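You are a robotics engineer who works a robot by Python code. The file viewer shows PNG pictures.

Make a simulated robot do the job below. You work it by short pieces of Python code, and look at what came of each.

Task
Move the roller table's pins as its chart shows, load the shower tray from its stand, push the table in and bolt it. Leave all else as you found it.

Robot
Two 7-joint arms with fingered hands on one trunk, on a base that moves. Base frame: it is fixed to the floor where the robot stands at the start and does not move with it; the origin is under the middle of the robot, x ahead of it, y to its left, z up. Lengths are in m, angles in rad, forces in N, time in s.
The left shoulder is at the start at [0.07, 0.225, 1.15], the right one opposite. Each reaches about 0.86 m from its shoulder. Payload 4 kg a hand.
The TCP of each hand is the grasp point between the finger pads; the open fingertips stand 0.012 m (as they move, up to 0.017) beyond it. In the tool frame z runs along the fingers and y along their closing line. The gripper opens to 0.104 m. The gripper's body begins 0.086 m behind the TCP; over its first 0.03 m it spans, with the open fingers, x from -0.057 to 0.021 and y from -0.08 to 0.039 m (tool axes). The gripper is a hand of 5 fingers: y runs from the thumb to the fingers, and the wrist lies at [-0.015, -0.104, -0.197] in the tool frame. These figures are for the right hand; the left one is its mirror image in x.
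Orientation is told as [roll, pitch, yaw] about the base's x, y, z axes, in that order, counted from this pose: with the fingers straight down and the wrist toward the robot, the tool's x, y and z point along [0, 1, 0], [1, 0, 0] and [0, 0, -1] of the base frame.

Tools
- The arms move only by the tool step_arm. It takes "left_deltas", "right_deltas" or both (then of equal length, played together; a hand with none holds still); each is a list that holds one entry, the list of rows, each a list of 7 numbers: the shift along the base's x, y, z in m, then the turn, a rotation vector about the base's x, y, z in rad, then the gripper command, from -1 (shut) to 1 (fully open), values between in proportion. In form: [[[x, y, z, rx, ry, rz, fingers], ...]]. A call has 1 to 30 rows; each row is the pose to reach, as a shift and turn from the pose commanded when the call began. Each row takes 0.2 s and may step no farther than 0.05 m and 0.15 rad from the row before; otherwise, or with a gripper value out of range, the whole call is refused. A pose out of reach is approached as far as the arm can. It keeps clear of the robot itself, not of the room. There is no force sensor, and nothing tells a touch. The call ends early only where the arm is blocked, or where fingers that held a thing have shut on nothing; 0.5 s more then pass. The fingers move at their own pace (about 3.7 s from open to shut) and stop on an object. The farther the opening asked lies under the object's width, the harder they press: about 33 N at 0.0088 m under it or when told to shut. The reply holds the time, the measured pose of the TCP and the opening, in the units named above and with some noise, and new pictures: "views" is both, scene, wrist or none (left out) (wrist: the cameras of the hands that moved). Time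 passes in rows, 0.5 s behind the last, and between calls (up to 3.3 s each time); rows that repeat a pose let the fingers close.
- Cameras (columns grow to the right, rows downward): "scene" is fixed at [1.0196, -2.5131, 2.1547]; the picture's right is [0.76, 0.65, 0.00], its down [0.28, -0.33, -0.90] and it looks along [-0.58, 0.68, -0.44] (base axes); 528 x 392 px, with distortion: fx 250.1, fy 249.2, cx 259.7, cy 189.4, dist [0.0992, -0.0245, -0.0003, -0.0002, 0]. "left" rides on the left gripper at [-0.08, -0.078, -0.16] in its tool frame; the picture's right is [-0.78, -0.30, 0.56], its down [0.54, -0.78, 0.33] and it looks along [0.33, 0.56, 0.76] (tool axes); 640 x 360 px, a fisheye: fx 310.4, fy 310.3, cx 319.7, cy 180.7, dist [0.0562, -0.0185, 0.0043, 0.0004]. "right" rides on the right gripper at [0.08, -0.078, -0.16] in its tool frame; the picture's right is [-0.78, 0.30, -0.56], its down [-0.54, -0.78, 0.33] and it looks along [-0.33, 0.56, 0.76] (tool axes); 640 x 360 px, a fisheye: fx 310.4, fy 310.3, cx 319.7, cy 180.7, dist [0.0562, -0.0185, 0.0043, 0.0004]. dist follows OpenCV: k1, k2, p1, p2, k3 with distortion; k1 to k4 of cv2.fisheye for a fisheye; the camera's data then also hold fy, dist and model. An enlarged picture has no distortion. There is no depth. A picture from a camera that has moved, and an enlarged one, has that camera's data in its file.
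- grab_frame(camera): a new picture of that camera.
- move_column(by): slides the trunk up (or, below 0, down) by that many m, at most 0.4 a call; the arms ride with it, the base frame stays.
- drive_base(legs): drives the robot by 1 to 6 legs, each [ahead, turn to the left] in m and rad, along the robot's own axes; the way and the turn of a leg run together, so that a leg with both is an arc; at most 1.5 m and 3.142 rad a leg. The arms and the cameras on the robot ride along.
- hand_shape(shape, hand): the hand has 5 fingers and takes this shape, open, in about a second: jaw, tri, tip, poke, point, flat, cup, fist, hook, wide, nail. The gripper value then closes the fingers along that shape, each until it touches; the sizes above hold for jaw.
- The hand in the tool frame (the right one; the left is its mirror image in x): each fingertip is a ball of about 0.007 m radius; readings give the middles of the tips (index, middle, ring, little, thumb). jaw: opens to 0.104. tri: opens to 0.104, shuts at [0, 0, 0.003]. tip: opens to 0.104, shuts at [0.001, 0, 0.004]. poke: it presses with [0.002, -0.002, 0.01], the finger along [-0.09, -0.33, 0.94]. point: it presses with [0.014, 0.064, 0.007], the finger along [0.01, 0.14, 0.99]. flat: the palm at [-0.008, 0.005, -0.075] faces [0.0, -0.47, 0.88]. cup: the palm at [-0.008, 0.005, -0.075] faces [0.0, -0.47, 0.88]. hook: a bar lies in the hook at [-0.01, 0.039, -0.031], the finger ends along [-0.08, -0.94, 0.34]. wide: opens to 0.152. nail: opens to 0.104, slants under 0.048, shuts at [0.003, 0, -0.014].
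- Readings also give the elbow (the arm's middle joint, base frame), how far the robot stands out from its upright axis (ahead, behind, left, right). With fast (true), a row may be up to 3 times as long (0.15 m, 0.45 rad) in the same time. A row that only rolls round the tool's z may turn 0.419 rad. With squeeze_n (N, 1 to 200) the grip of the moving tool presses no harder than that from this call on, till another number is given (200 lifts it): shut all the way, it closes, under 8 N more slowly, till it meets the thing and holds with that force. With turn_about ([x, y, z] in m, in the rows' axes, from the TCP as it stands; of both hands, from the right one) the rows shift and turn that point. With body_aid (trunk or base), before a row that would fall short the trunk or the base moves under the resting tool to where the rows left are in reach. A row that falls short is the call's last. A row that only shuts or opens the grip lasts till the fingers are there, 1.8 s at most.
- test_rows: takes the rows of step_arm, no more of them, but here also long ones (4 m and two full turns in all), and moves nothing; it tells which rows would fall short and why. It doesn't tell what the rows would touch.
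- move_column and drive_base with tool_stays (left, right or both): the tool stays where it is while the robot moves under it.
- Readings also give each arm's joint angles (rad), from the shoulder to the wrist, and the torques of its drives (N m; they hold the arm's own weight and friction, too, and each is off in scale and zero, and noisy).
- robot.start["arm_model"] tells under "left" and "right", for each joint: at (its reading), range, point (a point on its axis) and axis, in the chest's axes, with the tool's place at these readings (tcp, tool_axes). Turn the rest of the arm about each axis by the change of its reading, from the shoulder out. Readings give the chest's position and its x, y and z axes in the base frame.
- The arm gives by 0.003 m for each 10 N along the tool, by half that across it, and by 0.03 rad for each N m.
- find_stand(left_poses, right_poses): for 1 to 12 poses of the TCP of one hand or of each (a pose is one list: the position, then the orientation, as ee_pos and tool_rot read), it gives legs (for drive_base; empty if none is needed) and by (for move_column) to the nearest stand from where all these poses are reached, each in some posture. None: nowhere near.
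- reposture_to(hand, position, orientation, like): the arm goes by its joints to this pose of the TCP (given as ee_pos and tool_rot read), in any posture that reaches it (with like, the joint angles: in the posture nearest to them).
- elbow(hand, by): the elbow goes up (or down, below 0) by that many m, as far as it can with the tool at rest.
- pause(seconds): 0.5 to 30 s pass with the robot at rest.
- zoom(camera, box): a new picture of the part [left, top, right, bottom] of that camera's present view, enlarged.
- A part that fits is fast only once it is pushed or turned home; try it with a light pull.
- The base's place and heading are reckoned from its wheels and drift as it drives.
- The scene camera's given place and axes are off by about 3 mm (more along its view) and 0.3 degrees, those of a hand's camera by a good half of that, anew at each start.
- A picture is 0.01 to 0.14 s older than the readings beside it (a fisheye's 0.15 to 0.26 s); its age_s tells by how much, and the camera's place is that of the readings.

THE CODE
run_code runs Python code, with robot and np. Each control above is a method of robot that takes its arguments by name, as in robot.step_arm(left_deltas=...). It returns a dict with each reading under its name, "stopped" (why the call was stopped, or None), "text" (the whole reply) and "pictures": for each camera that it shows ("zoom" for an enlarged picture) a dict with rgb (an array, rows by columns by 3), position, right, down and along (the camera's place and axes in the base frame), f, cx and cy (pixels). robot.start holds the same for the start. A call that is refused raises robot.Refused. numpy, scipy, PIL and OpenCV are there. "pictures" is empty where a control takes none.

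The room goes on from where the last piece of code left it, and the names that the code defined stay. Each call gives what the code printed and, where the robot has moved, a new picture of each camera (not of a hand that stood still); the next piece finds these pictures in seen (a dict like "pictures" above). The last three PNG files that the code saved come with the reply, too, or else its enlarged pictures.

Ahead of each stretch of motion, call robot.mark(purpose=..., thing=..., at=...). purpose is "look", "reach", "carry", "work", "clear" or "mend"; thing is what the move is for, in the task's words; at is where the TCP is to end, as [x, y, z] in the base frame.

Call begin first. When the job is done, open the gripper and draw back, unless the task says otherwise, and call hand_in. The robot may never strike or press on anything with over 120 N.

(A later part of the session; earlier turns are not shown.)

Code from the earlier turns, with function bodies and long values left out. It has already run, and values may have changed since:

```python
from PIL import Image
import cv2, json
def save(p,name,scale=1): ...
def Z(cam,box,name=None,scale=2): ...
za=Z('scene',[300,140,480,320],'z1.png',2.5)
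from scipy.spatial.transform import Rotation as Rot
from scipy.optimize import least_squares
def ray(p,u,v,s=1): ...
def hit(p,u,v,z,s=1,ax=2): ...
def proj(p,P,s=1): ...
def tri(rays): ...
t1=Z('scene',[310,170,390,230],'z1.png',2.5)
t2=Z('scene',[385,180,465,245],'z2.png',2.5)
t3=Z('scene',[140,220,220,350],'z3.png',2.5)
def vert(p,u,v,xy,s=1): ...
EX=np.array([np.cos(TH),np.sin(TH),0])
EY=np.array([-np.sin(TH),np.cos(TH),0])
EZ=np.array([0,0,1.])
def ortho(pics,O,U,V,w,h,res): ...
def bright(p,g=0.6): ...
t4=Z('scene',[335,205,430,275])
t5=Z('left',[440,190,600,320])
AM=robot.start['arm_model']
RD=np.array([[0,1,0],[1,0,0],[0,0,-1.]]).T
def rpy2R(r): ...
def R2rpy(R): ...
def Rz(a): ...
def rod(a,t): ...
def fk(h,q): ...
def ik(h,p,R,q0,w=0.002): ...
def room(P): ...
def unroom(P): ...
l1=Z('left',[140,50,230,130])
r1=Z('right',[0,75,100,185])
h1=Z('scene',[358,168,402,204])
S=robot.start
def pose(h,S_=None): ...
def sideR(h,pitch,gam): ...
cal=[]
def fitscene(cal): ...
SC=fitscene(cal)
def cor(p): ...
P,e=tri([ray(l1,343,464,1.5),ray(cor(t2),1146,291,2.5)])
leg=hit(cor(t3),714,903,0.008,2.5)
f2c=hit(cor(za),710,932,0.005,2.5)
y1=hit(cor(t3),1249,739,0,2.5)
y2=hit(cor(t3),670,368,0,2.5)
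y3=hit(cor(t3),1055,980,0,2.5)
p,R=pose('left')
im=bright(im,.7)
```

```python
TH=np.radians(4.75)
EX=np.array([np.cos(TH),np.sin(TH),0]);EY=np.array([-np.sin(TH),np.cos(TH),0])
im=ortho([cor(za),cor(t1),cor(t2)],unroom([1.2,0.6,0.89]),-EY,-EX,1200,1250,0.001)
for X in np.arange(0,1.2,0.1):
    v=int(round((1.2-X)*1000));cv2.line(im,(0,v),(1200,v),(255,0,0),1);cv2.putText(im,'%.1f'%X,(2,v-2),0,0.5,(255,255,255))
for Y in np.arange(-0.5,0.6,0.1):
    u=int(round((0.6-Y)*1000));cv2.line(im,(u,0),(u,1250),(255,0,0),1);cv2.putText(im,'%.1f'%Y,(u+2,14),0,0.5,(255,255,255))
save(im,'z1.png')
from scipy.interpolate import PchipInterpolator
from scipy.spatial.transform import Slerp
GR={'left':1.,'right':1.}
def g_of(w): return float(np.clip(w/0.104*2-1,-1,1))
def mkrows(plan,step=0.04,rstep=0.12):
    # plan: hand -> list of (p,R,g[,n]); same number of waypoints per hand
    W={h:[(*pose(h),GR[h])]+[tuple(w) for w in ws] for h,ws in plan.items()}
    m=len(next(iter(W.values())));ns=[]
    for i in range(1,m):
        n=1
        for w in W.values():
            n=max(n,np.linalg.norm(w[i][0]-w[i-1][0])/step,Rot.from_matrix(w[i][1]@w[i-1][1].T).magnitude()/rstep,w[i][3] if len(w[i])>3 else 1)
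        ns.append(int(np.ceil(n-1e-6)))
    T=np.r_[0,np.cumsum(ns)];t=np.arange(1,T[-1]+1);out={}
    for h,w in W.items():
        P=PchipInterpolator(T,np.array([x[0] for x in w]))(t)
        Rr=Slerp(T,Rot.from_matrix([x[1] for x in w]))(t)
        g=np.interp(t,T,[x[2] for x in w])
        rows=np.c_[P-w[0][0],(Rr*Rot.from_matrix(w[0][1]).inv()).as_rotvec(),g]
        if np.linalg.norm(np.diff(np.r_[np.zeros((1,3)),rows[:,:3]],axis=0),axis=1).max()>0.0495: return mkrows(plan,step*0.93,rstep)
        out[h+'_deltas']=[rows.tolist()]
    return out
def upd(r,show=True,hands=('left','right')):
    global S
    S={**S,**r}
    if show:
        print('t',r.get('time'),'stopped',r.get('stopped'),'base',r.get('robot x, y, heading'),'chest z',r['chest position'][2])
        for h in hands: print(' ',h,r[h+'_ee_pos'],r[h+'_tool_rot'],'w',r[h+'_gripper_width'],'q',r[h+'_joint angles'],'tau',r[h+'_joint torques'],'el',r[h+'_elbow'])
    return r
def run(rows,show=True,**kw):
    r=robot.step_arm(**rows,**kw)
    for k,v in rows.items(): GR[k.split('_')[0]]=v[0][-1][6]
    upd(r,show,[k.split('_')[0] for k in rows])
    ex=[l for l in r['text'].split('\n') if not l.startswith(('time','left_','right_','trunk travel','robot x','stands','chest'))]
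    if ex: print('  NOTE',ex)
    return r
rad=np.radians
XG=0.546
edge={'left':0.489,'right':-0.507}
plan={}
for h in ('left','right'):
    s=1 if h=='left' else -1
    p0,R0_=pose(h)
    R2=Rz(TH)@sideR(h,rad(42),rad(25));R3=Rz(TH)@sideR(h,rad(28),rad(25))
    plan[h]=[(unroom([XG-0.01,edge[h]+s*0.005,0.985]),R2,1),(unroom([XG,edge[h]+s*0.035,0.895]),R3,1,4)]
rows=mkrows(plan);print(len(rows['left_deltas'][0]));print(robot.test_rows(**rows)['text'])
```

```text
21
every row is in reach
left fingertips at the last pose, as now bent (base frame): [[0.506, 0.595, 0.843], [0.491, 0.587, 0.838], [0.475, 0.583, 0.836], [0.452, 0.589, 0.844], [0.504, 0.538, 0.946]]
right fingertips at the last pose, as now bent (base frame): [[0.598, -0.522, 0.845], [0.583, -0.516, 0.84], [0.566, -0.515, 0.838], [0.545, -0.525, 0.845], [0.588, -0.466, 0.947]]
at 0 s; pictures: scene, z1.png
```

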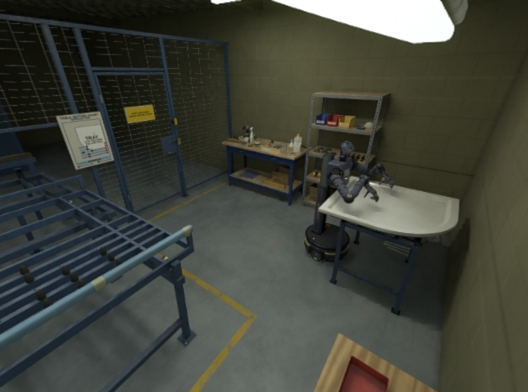

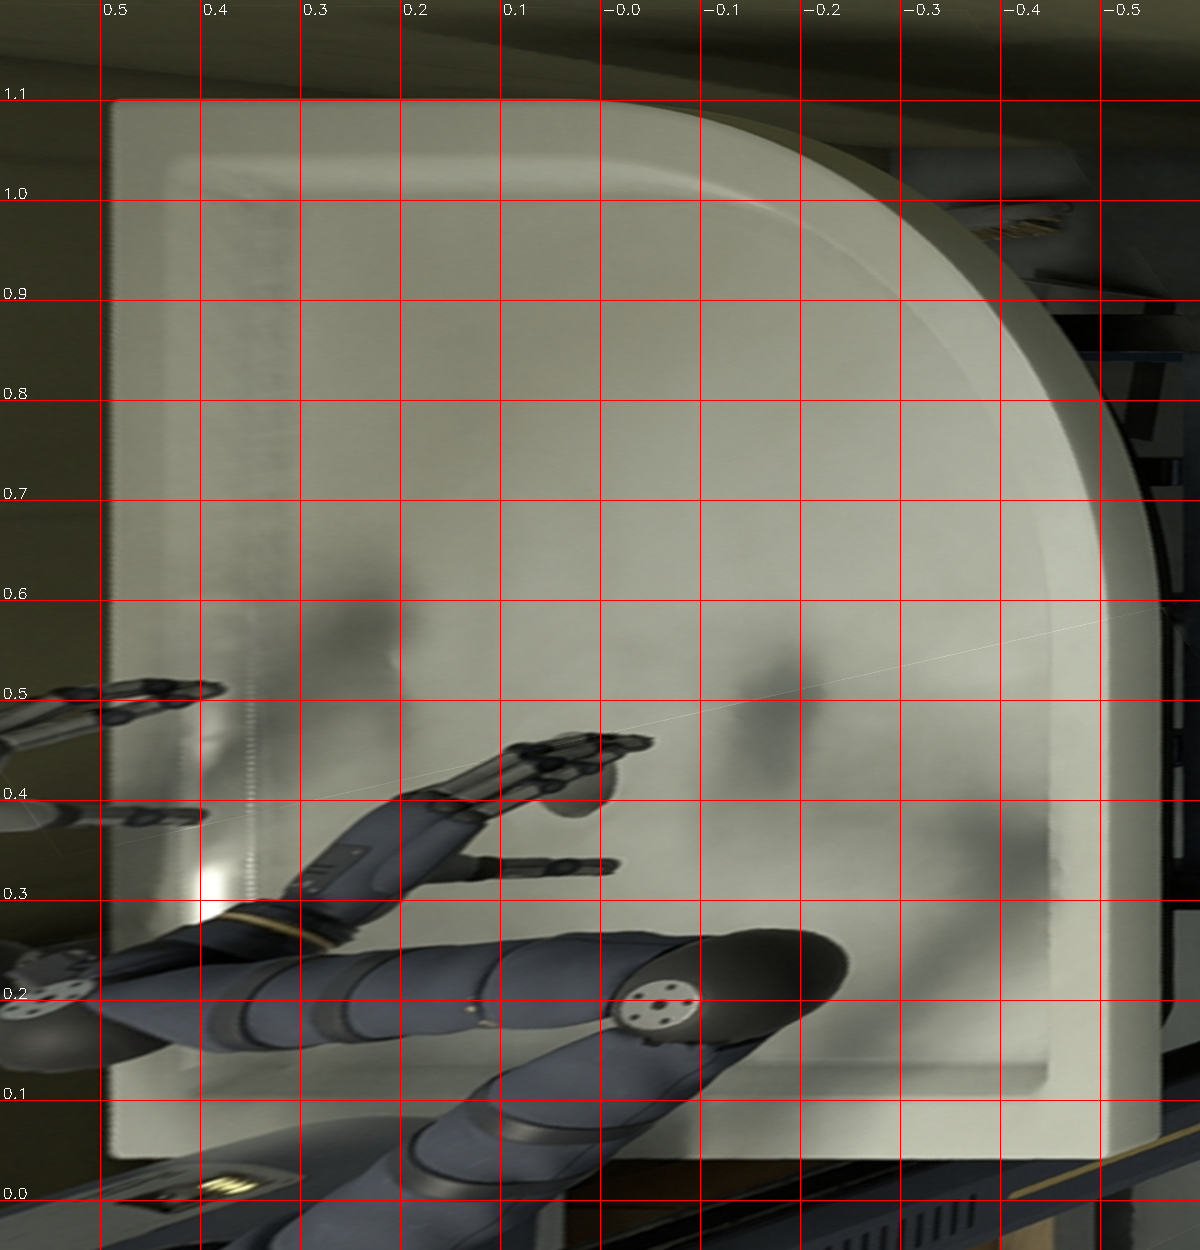

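```python
def chestT(S_=None):
    S_=S_ or S
    return np.array(S_['chest position']),np.array(S_['chest axes']).T
def sim(rows,every=2):
    c,A=chestT()
    for k,v in rows.items():
        h=k.split('_')[0];p0,R0_=pose(h);q=np.array(S[h+'_joint angles']);print(h)
        for i,r in enumerate(v[0]):
            p=p0+r[:3];R=Rot.from_rotvec(r[3:6]).as_matrix()@R0_
            q,e=ik(h,A.T@(p-c),A.T@R,q);pts=fk(h,q)[2]
            tips=room(p+np.array(S[h+'_fingertips'])@R.T)
            if i%every==0 or i==len(v[0])-1: print(i,q.round(2),round(e,3),'el',room(c+A@pts[3]).round(3),'lowtip',tips[tips[:,2].argmin()].round(3))
edge={'left':0.491,'right':-0.509}
sim(rows)
```

```text
left
0 [ 0.56  0.9  -0.23  2.33  0.87 -1.83  0.84] 0.0 el [0.236 0.463 0.983] lowtip [0.534 0.249 0.971]
2 [ 0.45  0.94 -0.05  2.25  0.92 -1.82  0.92] 0.0 el [0.213 0.475 0.983] lowtip [0.539 0.304 0.969]
4 [ 0.38  0.95  0.1   2.15  0.96 -1.83  1.  ] 0.0 el [0.2   0.479 0.98 ] lowtip [0.536 0.369 0.965]
6 [ 0.34  0.94  0.2   2.05  0.97 -1.86  1.08] 0.0 el [0.194 0.48  0.976] lowtip [0.534 0.411 0.959]
8 [ 0.34  0.93  0.28  1.94  0.97 -1.89  1.19] 0.0 el [0.193 0.479 0.974] lowtip [0.529 0.447 0.952]
10 [ 0.36  0.92  0.33  1.84  0.97 -1.92  1.3 ] 0.0 el [0.196 0.477 0.974] lowtip [0.524 0.476 0.946]
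12 [ 0.39  0.91  0.37  1.74  0.96 -1.96  1.43] 0.0 el [0.202 0.475 0.975] lowtip [0.519 0.498 0.94 ]
14 [ 0.42  0.9   0.4   1.64  0.94 -1.99  1.57] 0.0 el [0.208 0.473 0.976] lowtip [0.514 0.514 0.936]
16 [ 0.44  0.92  0.41  1.55  0.96 -1.99  1.74] 0.0 el [0.21  0.477 0.983] lowtip [0.511 0.525 0.932]
18 [ 0.42  0.89  0.45  1.4   1.   -1.93  1.65] 0.0 el [0.209 0.472 0.975] lowtip [0.516 0.535 0.897]
20 [ 0.4   0.85  0.48  1.2   1.02 -1.83  1.52] 0.0 el [0.208 0.463 0.962] lowtip [0.521 0.541 0.836]
right
0 [ 1.11  0.77 -1.03  2.37 -2.31  1.84 -1.74] 0.0 el [ 0.261 -0.465  1.05 ] lowtip [ 0.485 -0.194  0.956]
2 [ 1.06  0.96 -0.9   2.3  -2.19  1.71 -1.73] 0.0 el [ 0.212 -0.505  1.061] lowtip [ 0.499 -0.264  0.959]
4 [ 1.01  1.09 -0.81  2.19 -2.08  1.61 -1.7 ] 0.0 el [ 0.174 -0.527  1.074] lowtip [ 0.511 -0.327  0.959]
6 [ 0.97  1.18 -0.75  2.05 -1.99  1.54 -1.67] 0.0 el [ 0.15  -0.538  1.084] lowtip [ 0.506 -0.397  0.956]
8 [ 0.95  1.22 -0.71  1.91 -1.91  1.51 -1.63] 0.0 el [ 0.137 -0.543  1.09 ] lowtip [ 0.51  -0.442  0.952]
10 [ 0.94  1.23 -0.68  1.76 -1.84  1.5  -1.57] 0.0 el [ 0.133 -0.545  1.092] lowtip [ 0.511 -0.48   0.947]
12 [ 0.94  1.23 -0.66  1.63 -1.79  1.51 -1.49] 0.0 el [ 0.134 -0.544  1.091] lowtip [ 0.511 -0.509  0.942]
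14 [ 0.95  1.21 -0.65  1.5  -1.74  1.52 -1.4 ] 0.0 el [ 0.138 -0.543  1.09 ] lowtip [ 0.511 -0.53   0.937]
16 [ 0.96  1.2  -0.63  1.39 -1.71  1.54 -1.28] 0.0 el [ 0.143 -0.541  1.088] lowtip [ 0.51  -0.543  0.934]
18 [ 0.91  1.16 -0.61  1.22 -1.62  1.49 -1.41] 0.0 el [ 0.15  -0.536  1.076] lowtip [ 0.516 -0.554  0.899]
20 [ 0.85  1.08 -0.59  1.   -1.54  1.44 -1.58] 0.0 el [ 0.163 -0.525  1.052] lowtip [ 0.52  -0.56   0.838]
at 0 s; pictures: none, as the robot has not moved
```

```python
robot.mark(purpose='reach',thing='shower tray',at=unroom([XG,edge['left']-0.024,0.869]).tolist())
upd(robot.elbow(hand='left',by=0.08))
plan={}
for h in ('left','right'):
    s=1 if h=='left' else -1
    R2=Rz(TH)@sideR(h,rad(42),rad(25));R3=Rz(TH)@sideR(h,rad(28),rad(25))
    plan[h]=[(unroom([XG-0.01,edge[h]+s*0.01,0.985]),R2,1),(unroom([XG,edge[h]+s*0.03,0.895]),R3,1,4)]
r=run(mkrows(plan))
```

```text
t 1.2 stopped None base [-0.0022, 0.0015, 0.002] chest z 1.1506
  left [0.4509, 0.2518, 0.9752] [0.001, 0.0, 0.001] w 0.1034 q [0.866, 1.117, -0.682, 2.361, 0.962, -1.606, 0.986] tau [9.26, 6.59, 6.1, 0.87, -0.91, 0.54, -0.07] el [0.1997, 0.517, 1.0617]
  right [0.4279, -0.1052, 0.9575] [0.0, -0.001, -0.001] w 0.1039 q [1.147, 0.653, -1.115, 2.384, -2.361, 1.899, -1.751] tau [8.54, 2.2, 3.28, 0.48, -0.94, -0.26, -0.22] el [0.3237, -0.4101, 1.0466]
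t 5.9 stopped None base [-0.0022, 0.0015, 0.002] chest z 1.1504
  left [0.5017, 0.5683, 0.8959] [-0.438, 1.08, 1.65] w 0.1034 q [0.504, 1.447, -0.618, 1.197, 1.979, -1.189, 1.566] tau [7.69, 16.77, 6.46, 0.47, 0.22, 0.35, -0.05] el [0.1089, 0.5513, 1.1152]
  right [0.5862, -0.4892, 0.8972] [0.439, 1.081, -1.48] w 0.1039 q [0.862, 1.112, -0.667, 1.04, -1.484, 1.403, -1.562] tau [8.01, 12.91, 3.33, 1.9, 0.36, -0.27, -0.21] el [0.1998, -0.5187, 1.0581]
  NOTE ["left joints allow a turn about the tool's z of: [0.698, -0.873]", "right joints allow a turn about the tool's z of: [0.524, -1.222]"]
at 6 s; pictures: scene, right, left
```

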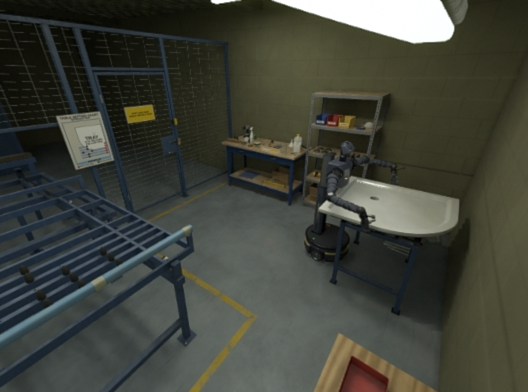

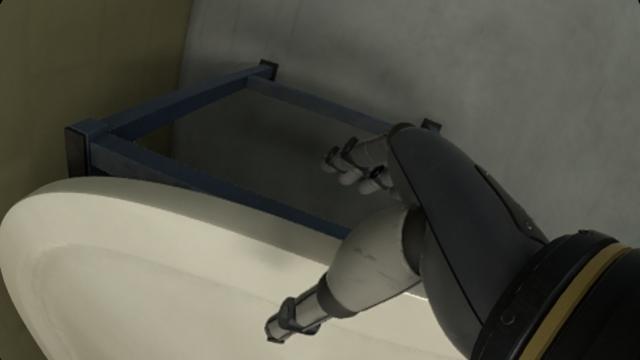

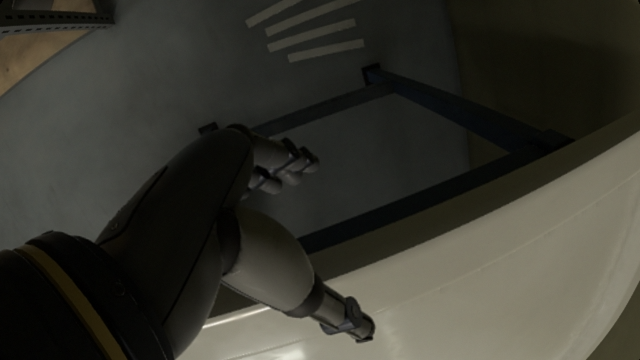

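```python
# tray frame: origin at square corner, u along long side (1.06), v along short side (negative, -1.0)
def outline(off=0,n=60,Rr=0.55):
    a=np.linspace(0,np.pi/2,n)
    pts=[np.c_[np.linspace(off,1.06-off,n),np.full(n,-off)],np.c_[np.full(n,1.06-off),np.linspace(-off,-(1-Rr),n)],np.c_[1.06-Rr+(Rr-off)*np.cos(a),-(1-Rr)-(Rr-off)*np.sin(a)],np.c_[np.linspace(1.06-Rr,off,n),np.full(n,-1+off)],np.c_[np.full(n,off),np.linspace(-1+off,-off,n)]]
    P=np.vstack(pts);return np.c_[P,np.zeros(len(P))]
def overlay(p,sets,name,s=2,g=0.6,r=1):
    im=np.array(Image.fromarray(bright(p,g)).resize((int(p['rgb'].shape[1]*s),int(p['rgb'].shape[0]*s)),Image.LANCZOS))
    for P,c in sets:
        P=np.atleast_2d(P);P=P[(P-p['position'])@p['along']>0.01]
        if len(P)==0: continue
        for u,v in proj(p,P,s):
            if abs(u)<5000 and abs(v)<5000: cv2.circle(im,(int(round(u)),int(round(v))),r,c,-1)
    Image.fromarray(im).save(name)
def traysets(O,yaw):
    T=outline()@Rz(yaw).T+O
    return [(T,(255,0,0)),(T-0.035*EZ,(0,255,0)),(outline(0.06)@Rz(yaw).T+O,(0,0,255))]
L1=robot.grab_frame(camera='left')['pictures']['left'];R1=robot.grab_frame(camera='right')['pictures']['right']
O0=unroom([0.041,0.491,0.89])
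overlay(L1,traysets(O0,TH),'z1.png');overlay(R1,traysets(O0,TH),'z2.png')
h2=Z('scene',[345,200,389,233]);overlay(cor(h2),traysets(O0,TH),'z3.png',2.5,.7)
print('shelf foot',room(hit(L1,112,22,0)),'f3',room(hit(L1,208,130,0)),'f4',room(hit(L1,372,71,0)),'f2',room(hit(R1,268,70,0)),'f1',room(hit(R1,431,128,0)))
```

```text
shelf foot [0.1121 0.9005 0.    ] f3 [0.2704 0.4249 0.    ] f4 [0.8747 0.4235 0.    ] f2 [ 0.8721 -0.436   0.    ] f1 [ 0.2727 -0.4403  0.    ]
at 6 s; pictures: z1.png, z2.png, z3.png
```

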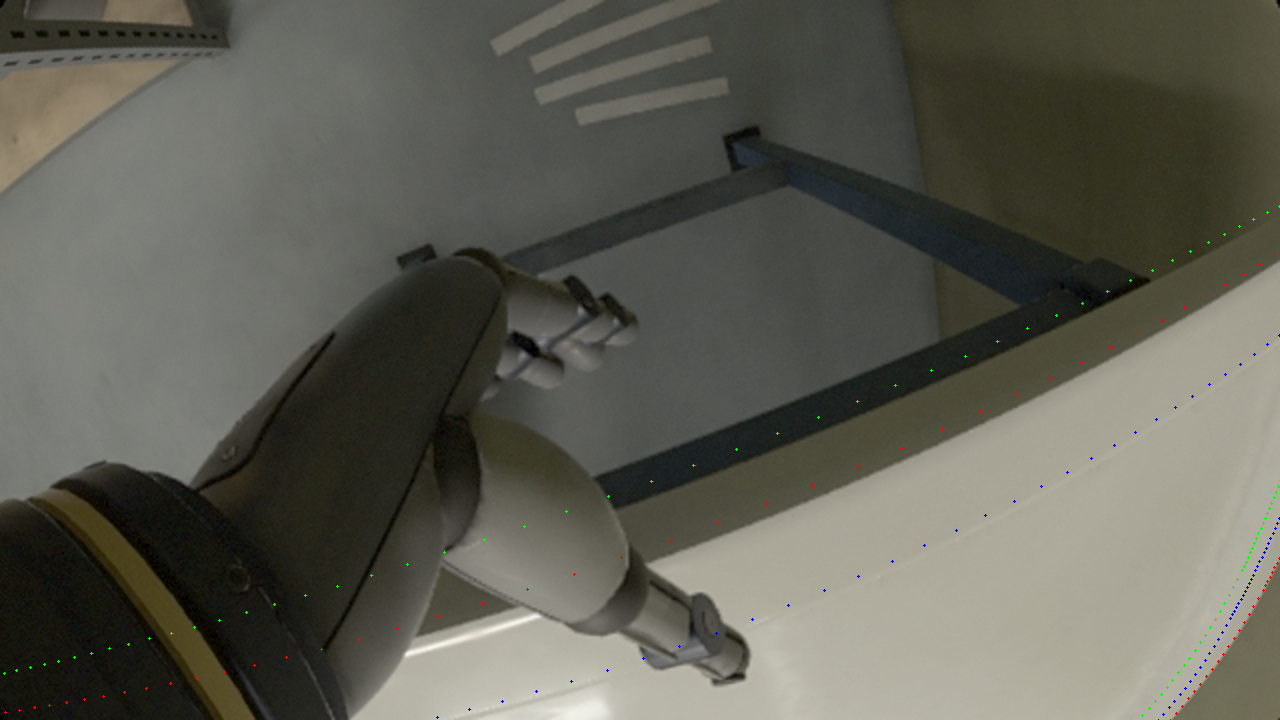

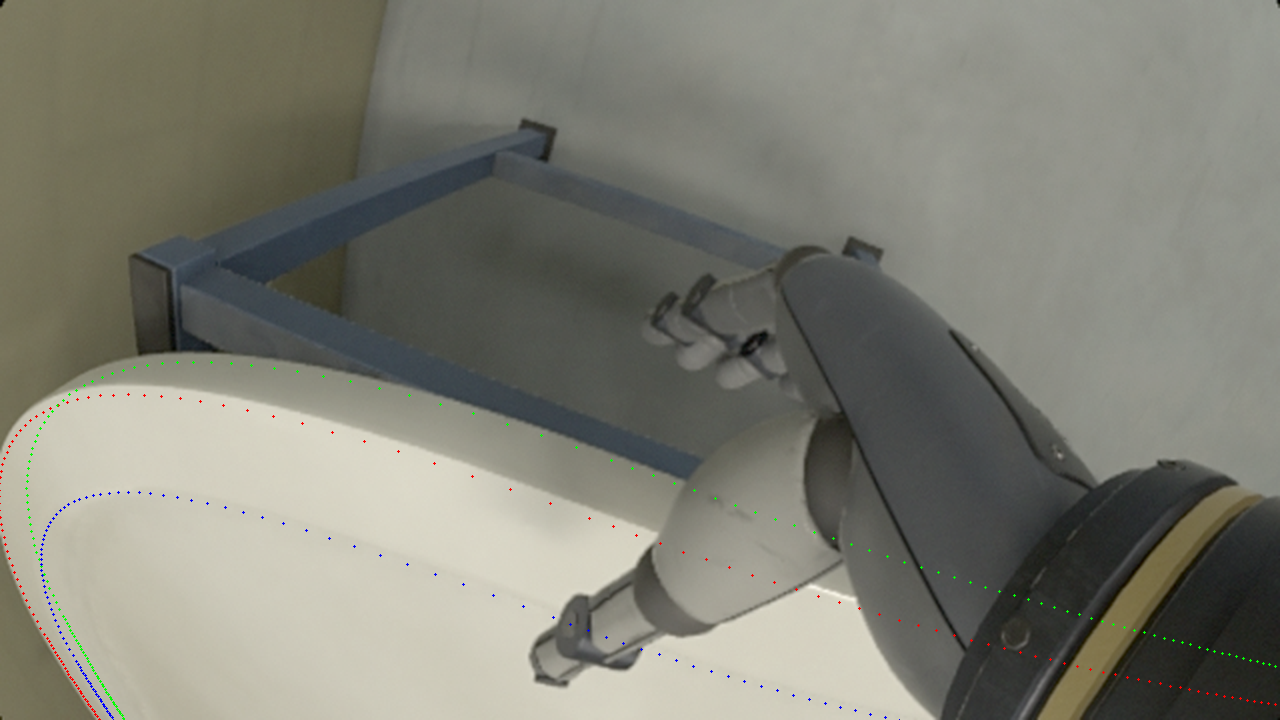

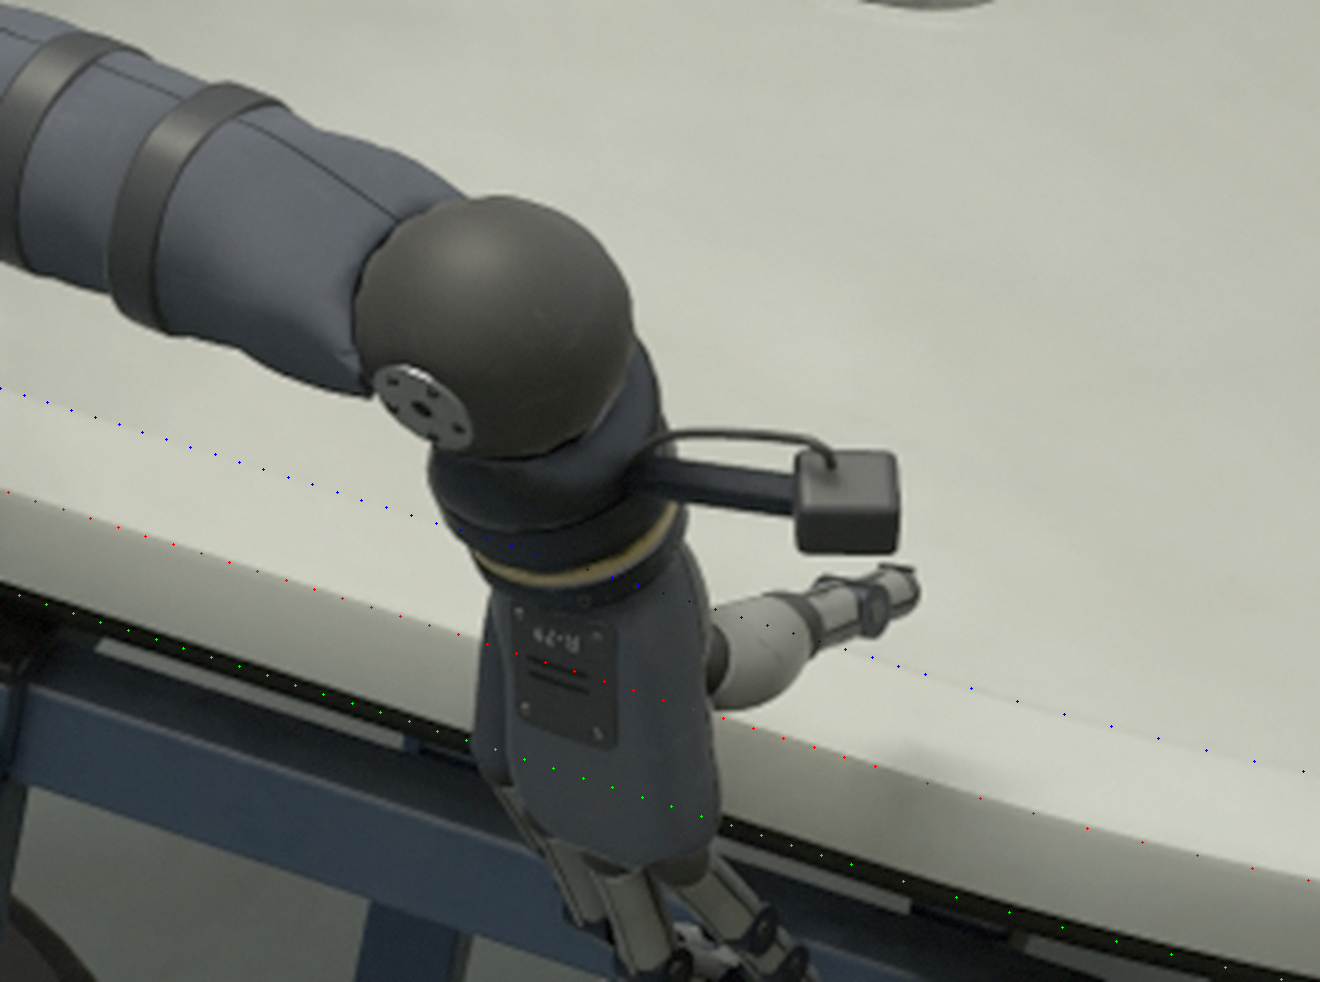

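```python
def sdf(P,Rr=0.55,W=1.0,Ln=1.06):
    u,v=P[0],-P[1]
    if u>Ln-Rr and v>W-Rr: return np.hypot(u-(Ln-Rr),v-(W-Rr))-Rr
    return max(-u,-v,u-Ln,v-W)
def hitr(r,z): o,d=r;return o+d*(z-o[2])/d[2]
top=[ray(L1,u,v,2) for u,v in [(660,559),(900,467),(1100,368),(1275,263),(430,634)]]+[ray(R1,u,v,2) for u,v in [(650,528),(400,433),(150,385),(850,592)]]+[ray(l1,u,v,1.5) for u,v in [(730,0),(360,440),(340,490),(380,959)]]
bot=[ray(L1,u,v,2) for u,v in [(620,508),(900,403),(1148,286)]]+[ray(R1,u,v,2) for u,v in [(685,478),(400,383),(180,352)]]
stop=[ray(cor(h2),u,v,2.5) for u,v in [(10,492),(1300,876)]];sbot=[ray(cor(h2),u,v,2.5) for u,v in [(0,578),(1319,975),(730,817)]]
def f(x):
    O=x[:3];A=Rz(x[3]).T
    return [sdf(A@(hitr(r,O[2])-O)) for r in top]+[sdf(A@(hitr(r,O[2]-x[4])-O)) for r in bot]+[.5*sdf(A@(hitr(r,O[2])-O)) for r in stop]+[.5*sdf(A@(hitr(r,O[2]-x[4])-O)) for r in sbot]
s=least_squares(f,np.r_[O0,TH,0.03]);print(room(s.x[:3]),np.degrees(s.x[3]),s.x[4],s.fun)
p,R=pose('right');print(proj(cor(h2),p+R@np.array([0,-0.059,0.0023]),2.5))
```

```text
[0.0455 0.4829 0.892 ] 4.992501932276739 0.03196191492213578 [ 0.0008 -0.0015 -0.001   0.0011  0.0007  0.001   0.0037 -0.0012  0.0018  0.0014 -0.0011  0.0002  0.0001  0.0025 -0.0001  0.0007  0.0019  0.0017
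  0.     -0.002  -0.0024 -0.0025 -0.0028 -0.0011]
[[893.1612 589.1808]]
at 6 s; pictures: none, as the robot has not moved
```

```python
O1=s.x[:3].copy();YAW1=s.x[3]
UG=0.503
gp={'left':O1+Rz(YAW1)@[UG,-0.023,-0.020],'right':O1+Rz(YAW1)@[UG,-0.979,-0.020]}
plan={h:[(gp[h],Rz(YAW1)@sideR(h,rad(18),rad(25)),g_of(0.07),4),(gp[h],Rz(YAW1)@sideR(h,rad(18),rad(25)),-1,1)] for h in gp}
r=run(mkrows(plan))
print(S['left_fingertips'],S['right_fingertips'])
```

```text
t 10.2 stopped None base [-0.0022, 0.0015, 0.002] chest z 1.1505
  left [0.5094, 0.5013, 0.8746] [-0.49, 1.279, 1.606] w 0.0112 q [0.394, 1.419, -0.621, 1.292, 2.176, -1.077, 1.576] tau [7.3, 16.58, 6.1, -0.72, -0.66, 0.61, -0.09] el [0.1112, 0.5505, 1.1028]
  right [0.5934, -0.4452, 0.8738] [0.494, 1.274, -1.428] w 0.0115 q [0.791, 1.03, -0.63, 0.981, -1.351, 1.381, -1.583] tau [7.74, 14.6, 2.97, 0.26, -0.77, -0.39, -0.16] el [0.211, -0.5018, 1.0343]
  NOTE ["left joints allow a turn about the tool's z of: [0.524, -1.047]", "right joints allow a turn about the tool's z of: [0.524, -1.222]"]
[[-0.006, 0.0105, 0.0021], [0.0099, -0.0043, -0.001], [0.0264, 0.0034, -0.0002], [0.0422, 0.0124, -0.0134], [-0.0009, -0.0265, 0.0034]] [[0.0039, 0.0106, 0.0027], [-0.0094, -0.0006, 0.0], [-0.0275, 0.0033, 0.001], [-0.0426, 0.0076, -0.0119], [0.001, -0.0281, 0.003]]
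at 10 s; pictures: scene, right, left
```

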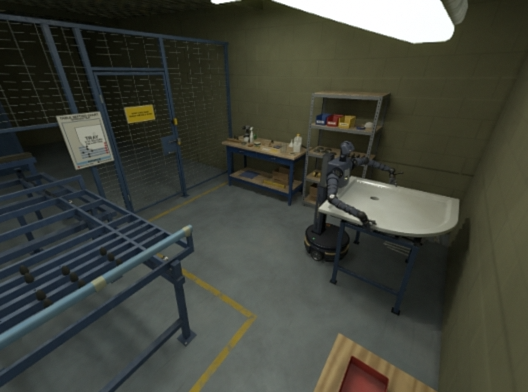

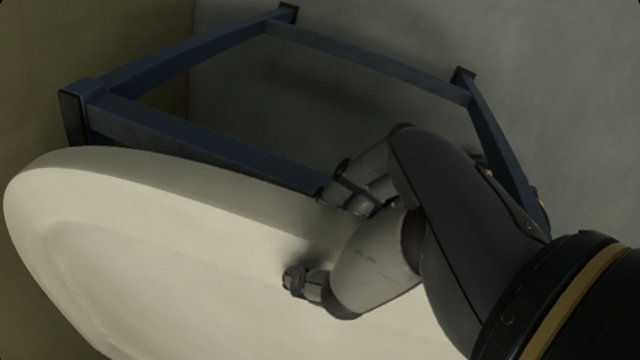

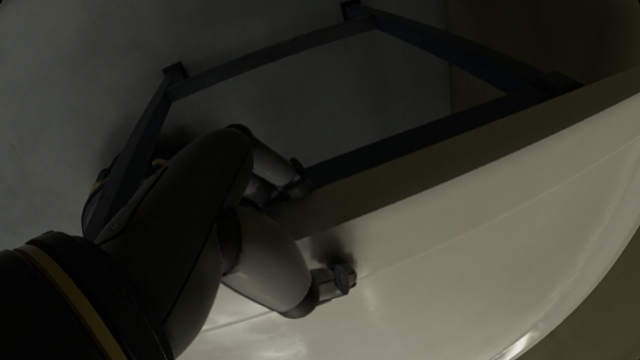

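```python
def avgread(n=1): return None
Sg=dict(S)
Lg=robot.grab_frame(camera='left')['pictures']['left'];Rg=robot.grab_frame(camera='right')['pictures']['right']
def both(deltas,g=-1):
    rows=[[*map(float,d),0,0,0,g] if len(d)==3 else [*map(float,d),g] for d in deltas]
    return dict(left_deltas=[rows],right_deltas=[rows])
robot.mark(purpose='carry',thing='shower tray',at=unroom([0.04,0.31,0.872]).tolist())
r=run(both([[0,0,z] for z in (0.005,0.013,0.023,0.033,0.04)]))
print(S['left_fingertips'],S['right_fingertips'])
def force(h,Sa,Sb):
    q=np.array(Sb[h+'_joint angles']);P,R,pts,axs=fk(h,q)
    J=np.r_[np.cross(axs,P-pts).T,axs.T]
    dt=np.array(Sb[h+'_joint torques'])-np.array(Sa[h+'_joint torques'])
    A=chestT(Sb)[1];w=np.linalg.lstsq(J.T,dt,rcond=None)[0]
    return np.r_[A@w[:3],A@w[3:]].round(1)
print(force('left',Sg,S),force('right',Sg,S))
zz=Z('scene',[310,160,470,260]);overlay(cor(zz),traysets(O0+0.04*EZ,TH),'z3.png',2.5,.7)
```

```text
t 11.7 stopped None base [-0.0021, 0.0015, 0.0] chest z 1.1499
  left [0.5141, 0.4995, 0.8918] [-0.476, 1.311, 1.612] w 0.0081 q [0.394, 1.466, -0.607, 1.319, 2.238, -1.1, 1.578] tau [26.66, 34.13, 25.96, -0.07, 5.74, 2.51, -0.01] el [0.1043, 0.5531, 1.1128]
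  right [0.5986, -0.4461, 0.889] [0.478, 1.285, -1.444] w 0.0091 q [0.794, 1.066, -0.616, 1.033, -1.328, 1.401, -1.546] tau [26.06, 26.58, 14.57, 6.11, 5.19, -2.41, -0.03] el [0.1994, -0.5083, 1.0443]
  NOTE ["left joints allow a turn about the tool's z of: [0.698, -1.047]", "right joints allow a turn about the tool's z of: [0.524, -1.396]"]
[[-0.008, 0.019, 0.0053], [0.0117, 0.0012, 0.0013], [0.0274, 0.0032, -0.0007], [0.0418, 0.019, -0.0126], [-0.0019, -0.0204, 0.0012]] [[0.0038, 0.0188, 0.004], [-0.0133, 0.0054, 0.0034], [-0.0276, 0.0053, 0.0002], [-0.0443, 0.0144, -0.0122], [0.0018, -0.0204, 0.0015]]
[-21.9  -2.3  53.1   1.6  -2.1   3.5] [-25.3   8.8  42.   -3.1  -2.3  -4.8]
at 12 s; pictures: scene, right, left, z3.png
```

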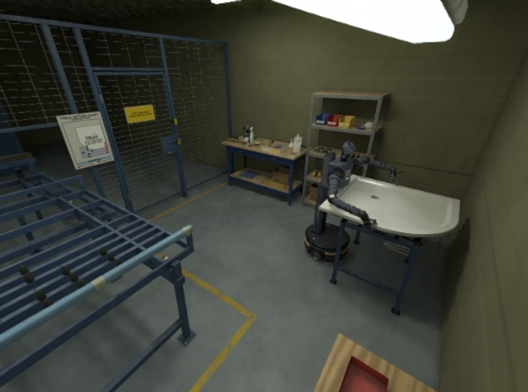

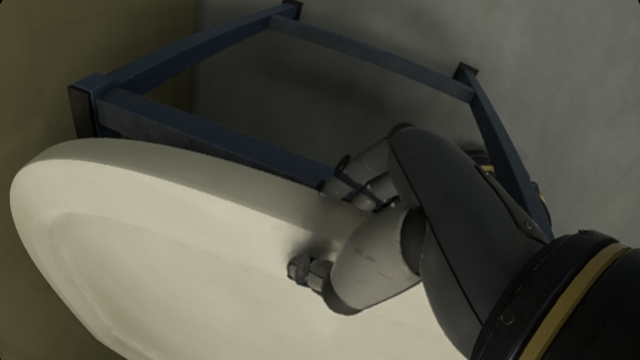

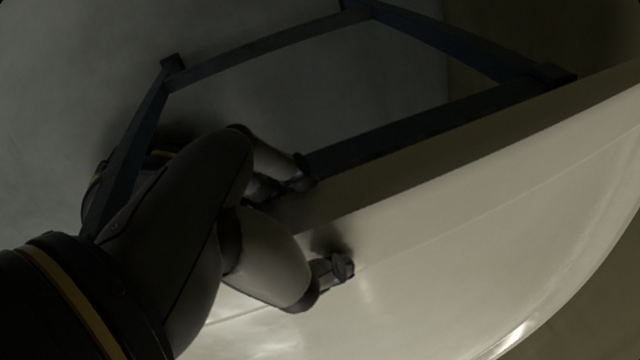

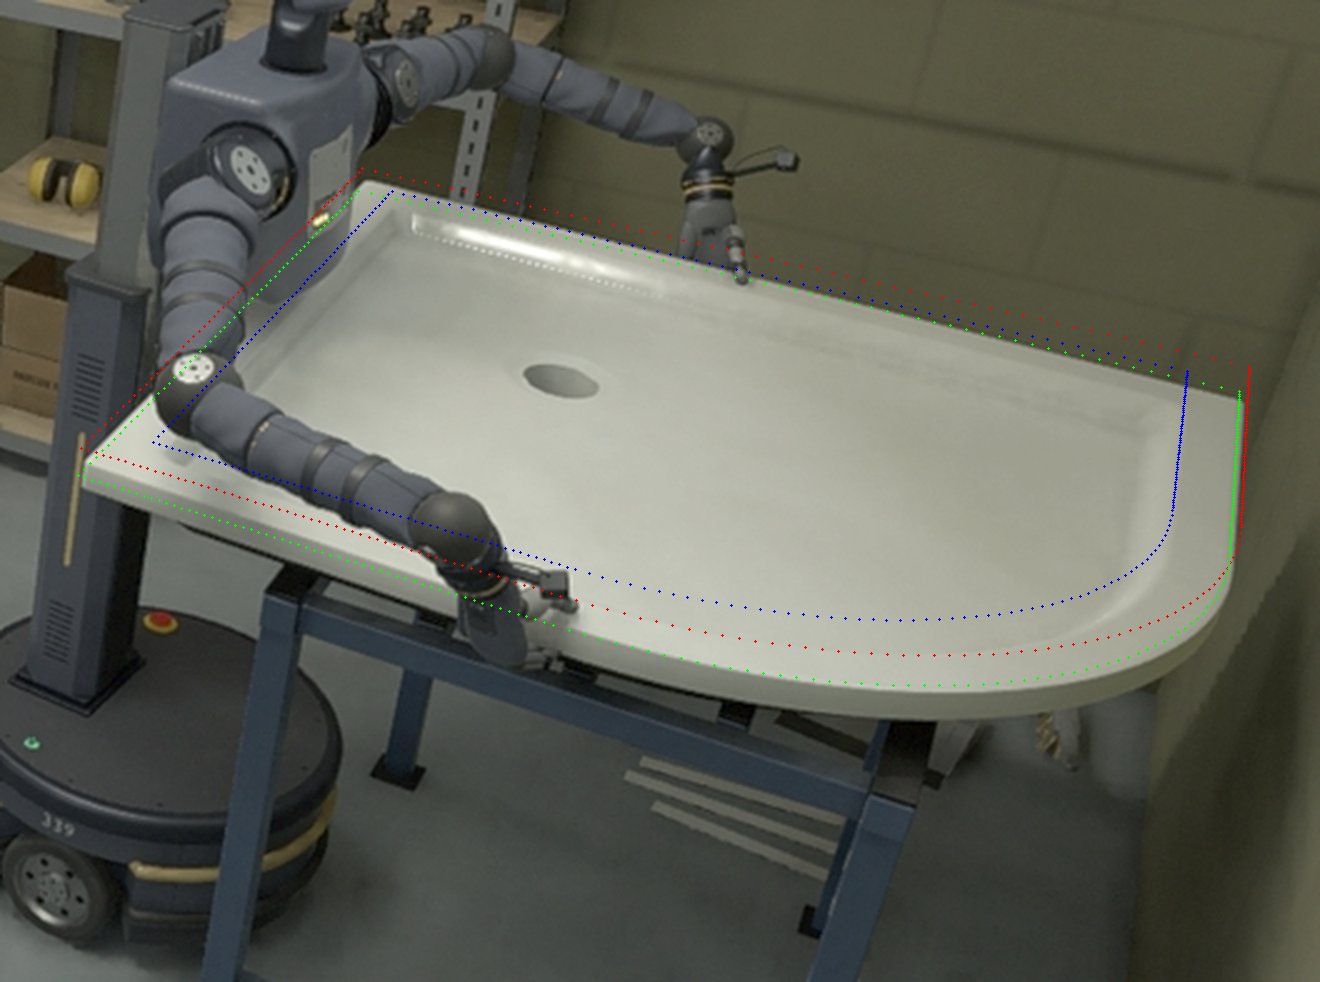

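```python
def tile(pics,name,s=1,cols=2,g=0.7):
    ims=[np.array(Image.fromarray(bright(p,g)).resize((int((p['rgb'] if isinstance(p,dict) else p).shape[1]*s),int((p['rgb'] if isinstance(p,dict) else p).shape[0]*s)),Image.LANCZOS)) for p in pics]
    H=max(i.shape[0] for i in ims);W=max(i.shape[1] for i in ims);rows=(len(ims)+cols-1)//cols
    out=np.zeros((H*rows,W*cols,3),np.uint8)
    for k,i in enumerate(ims): out[k//cols*H:k//cols*H+i.shape[0],k%cols*W:k%cols*W+i.shape[1]]=i
    Image.fromarray(out).save(name)
u1=Z('scene',[310,170,390,230],'z1.png',2.5)
u2=Z('scene',[385,180,465,245],'z2.png',2.5)
u4=Z('scene',[335,205,430,275]);save(bright(u4),'z3.png',2.5)
```

```text
at 12 s; pictures: z1.png, z2.png, z3.png
```

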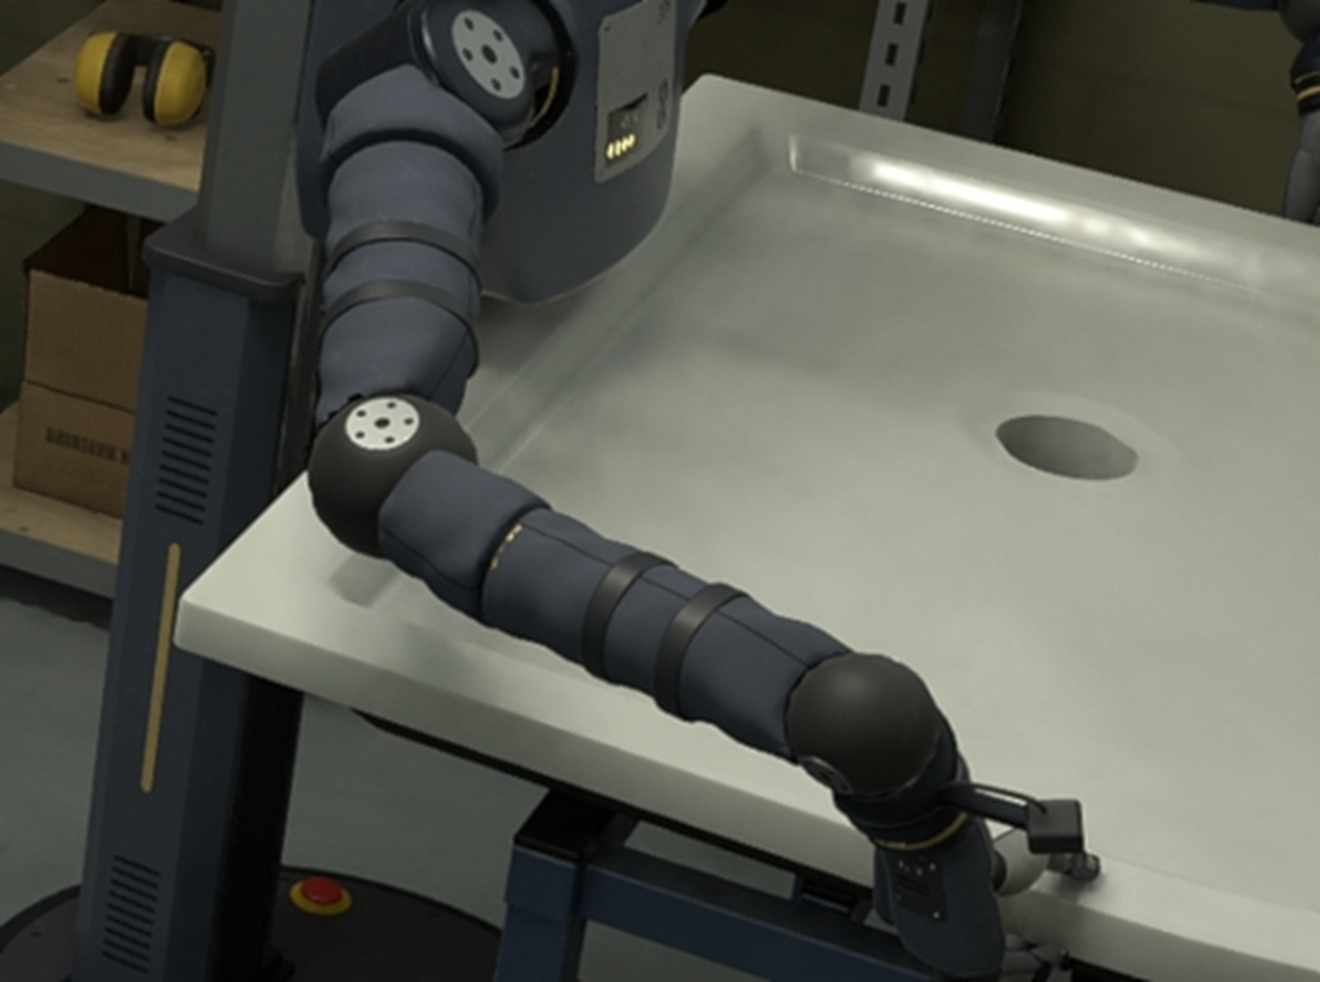

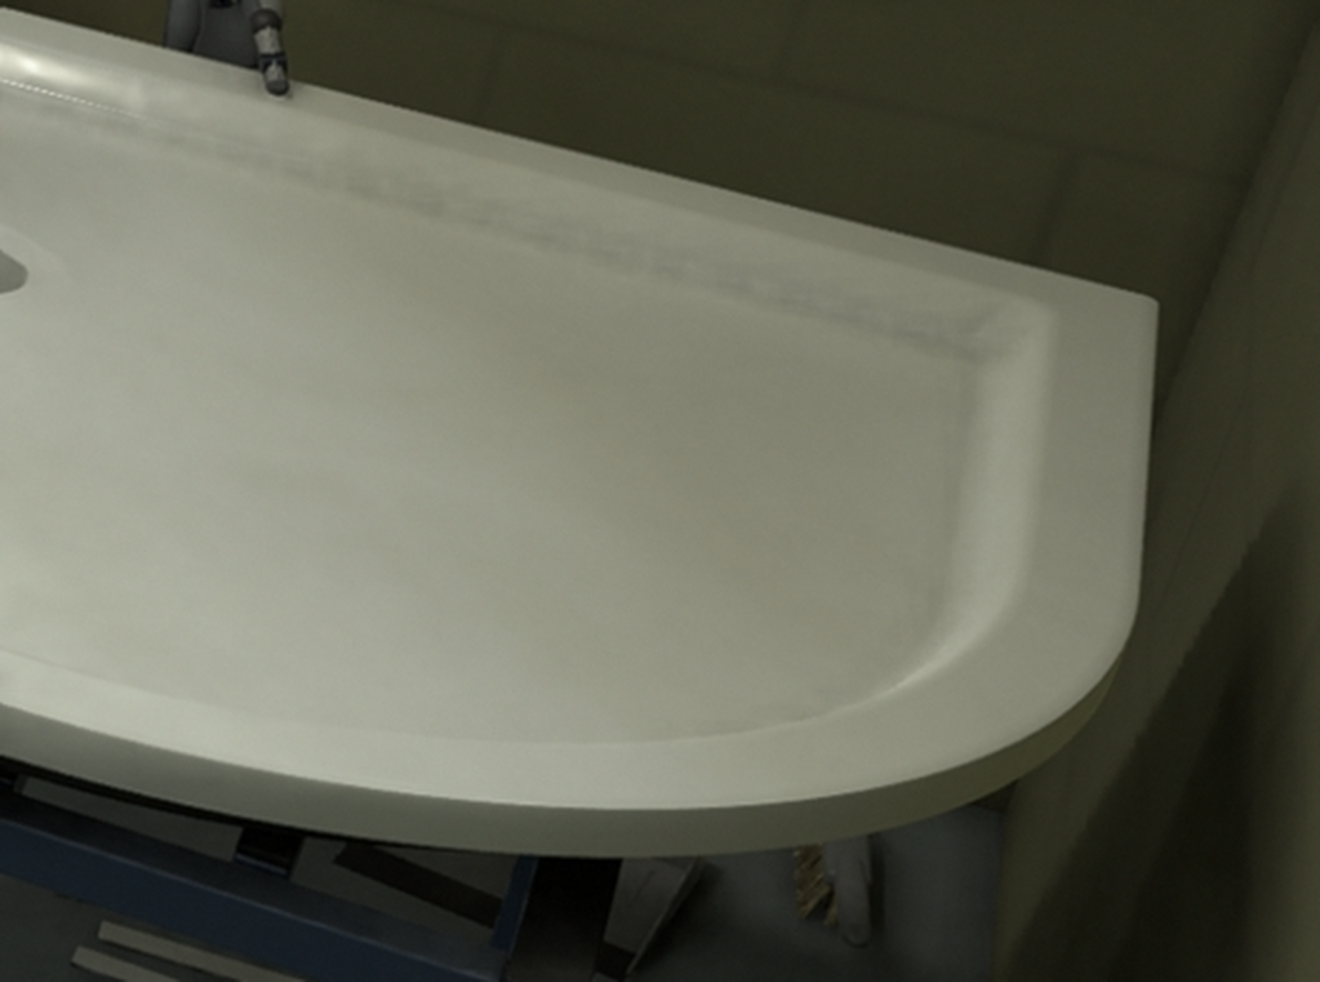

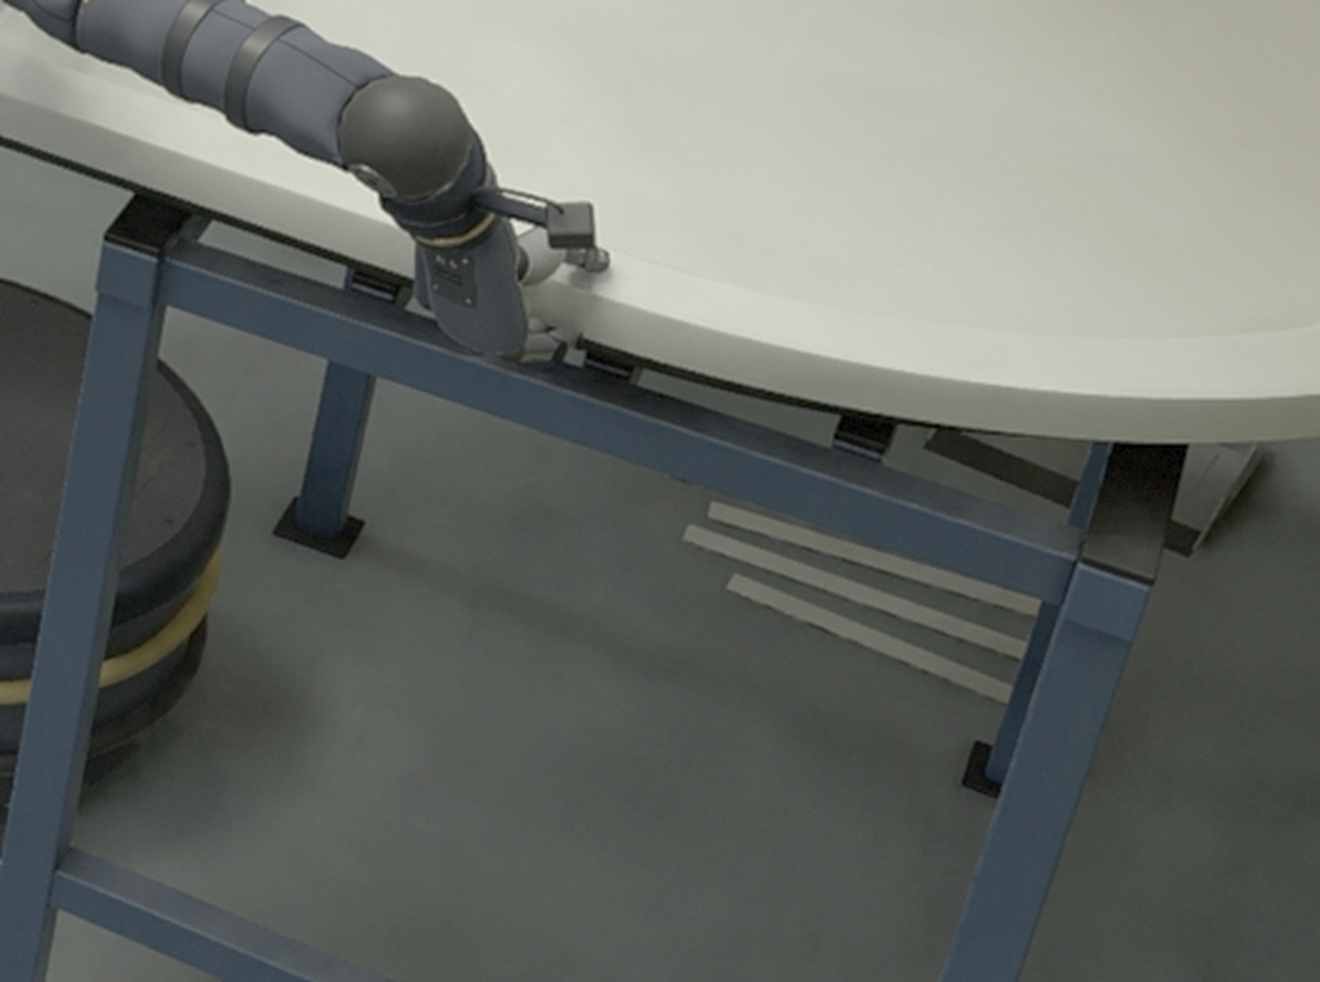

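```python
print(S['chest position'],S['chest axes'],Sg['chest position'],Sg['chest axes'])
for h in ('left','right'):
    print(h,Rot.from_matrix(pose(h)[1]@pose(h,Sg)[1].T).as_rotvec(),pose(h)[0]-pose(h,Sg)[0])
for (pa,uv0),(pb,uv1) in [((t1,(172,626)),(u1,(180,597))),((t1,(690,98)),(u1,(703,73))),((t2,(1149,289)),(u2,(1160,300)))]:
    P=hit(cor(pa),*uv0,0.89,2.5);Q=hit(cor(pb),*uv1,P[1],2.5,ax=1);print(Q-P)
print(S['text'])
```

```text
[0.0119, 0.0022, 1.1499] [[0.9999, -0.0009, -0.011], [0.0009, 1.0, -0.0018], [0.011, 0.0018, 0.9999]] [0.0001, -0.0002, 1.1505] [[1.0, 0.0001, 0.0006], [-0.0001, 1.0, -0.0002], [-0.0006, 0.0002, 1.0]]
left [-0.0321  0.0026 -0.0075] [ 0.0047 -0.0018  0.0172]
right [ 0.0103  0.006  -0.0007] [ 0.0052 -0.0009  0.0152]
[0.0029 0.     0.0213]
[0.0066 0.     0.023 ]
[ 0.0079  0.     -0.0058]
time: 11.7
left_ee_pos: [0.5141, 0.4995, 0.8918]
left_tool_rot: [-0.476, 1.311, 1.612]
left_gripper_width: 0.0081
left_shape: jaw
left_fingertips: [[-0.008, 0.019, 0.0053], [0.0117, 0.0012, 0.0013], [0.0274, 0.0032, -0.0007], [0.0418, 0.019, -0.0126], [-0.0019, -0.0204, 0.0012]]
left_joint angles: [0.394, 1.466, -0.607, 1.319, 2.238, -1.1, 1.578]
left_joint torques: [26.66, 34.13, 25.96, -0.07, 5.74, 2.51, -0.01]
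left_elbow: [0.1043, 0.5531, 1.1128]
right_ee_pos: [0.5986, -0.4461, 0.889]
right_tool_rot: [0.478, 1.285, -1.444]
right_gripper_width: 0.0091
right_shape: jaw
right_fingertips: [[0.0038, 0.0188, 0.004], [-0.0133, 0.0054, 0.0034], [-0.0276, 0.0053, 0.0002], [-0.0443, 0.0144, -0.0122], [0.0018, -0.0204, 0.0015]]
right_joint angles: [0.794, 1.066, -0.616, 1.033, -1.328, 1.401, -1.546]
right_joint torques: [26.06, 26.58, 14.57, 6.11, 5.19, -2.41, -0.03]
right_elbow: [0.1994, -0.5083, 1.0443]
left joints allow a turn about the tool's z of: [0.698, -1.047]
right joints allow a turn about the tool's z of: [0.524, -1.396]
trunk travel left (down, up): [-0.645, 0.295]
robot x, y, heading: [-0.0021, 0.0015, 0.0]
stands out: [0.614, 0.27, 0.695, 0.65]
chest position: [0.0119, 0.0022, 1.1499]
chest axes: [[0.9999, -0.0009, -0.011], [0.0009, 1.0, -0.0018], [0.011, 0.0018, 0.9999]]
at 12 s; pictures: none, as the robot has not moved
```

```python
fw=Rz(YAW1)@[0.036,0,0]
robot.mark(purpose='mend',thing='shower tray',at=(gp['left']+fw).tolist())
go=g_of(0.055)
rows=[[0,0,z,0,0,0,-1] for z in (-0.012,-0.027,-0.04)]+[[0,0,-0.04,0,0,0,go],[fw[0]/2,fw[1]/2,-0.04,0,0,0,go],[fw[0],fw[1],-0.04,0,0,0,go],[fw[0],fw[1],-0.04,0,0,0,-1]]
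r=run(dict(left_deltas=[rows],right_deltas=[rows]))
print(S['left_fingertips'],S['right_fingertips'])
```

```text
t 17.0 stopped None base [-0.0022, 0.0015, 0.002] chest z 1.1506
  left [0.5424, 0.5064, 0.8721] [-0.484, 1.284, 1.61] w 0.0074 q [0.585, 1.283, -0.668, 1.138, 2.046, -1.185, 1.599] tau [8.12, 15.04, 4.55, -0.12, -1.0, -0.08, 0.07] el [0.1404, 0.5376, 1.0709]
  right [0.6318, -0.4458, 0.8711] [0.466, 1.27, -1.455] w 0.0151 q [0.956, 0.899, -0.682, 0.752, -1.436, 1.429, -1.648] tau [9.32, 11.84, 2.19, 0.82, -0.51, -0.69, -0.02] el [0.2567, -0.4766, 1.0433]
  NOTE ["left joints allow a turn about the tool's z of: [2.443, -0.698]", "right joints allow a turn about the tool's z of: [0.175, -1.222]"]
[[-0.0063, 0.008, 0.0028], [0.0092, -0.0071, -0.002], [0.0267, 0.0012, 0.0004], [0.042, 0.0069, -0.0128], [0.0002, -0.0298, 0.0028]] [[0.0054, 0.0119, 0.0045], [-0.01, 0.001, 0.002], [-0.0272, 0.0044, 0.0002], [-0.0437, 0.0083, -0.0108], [0.0016, -0.0308, 0.0037]]
at 17 s; pictures: scene, right, left
```

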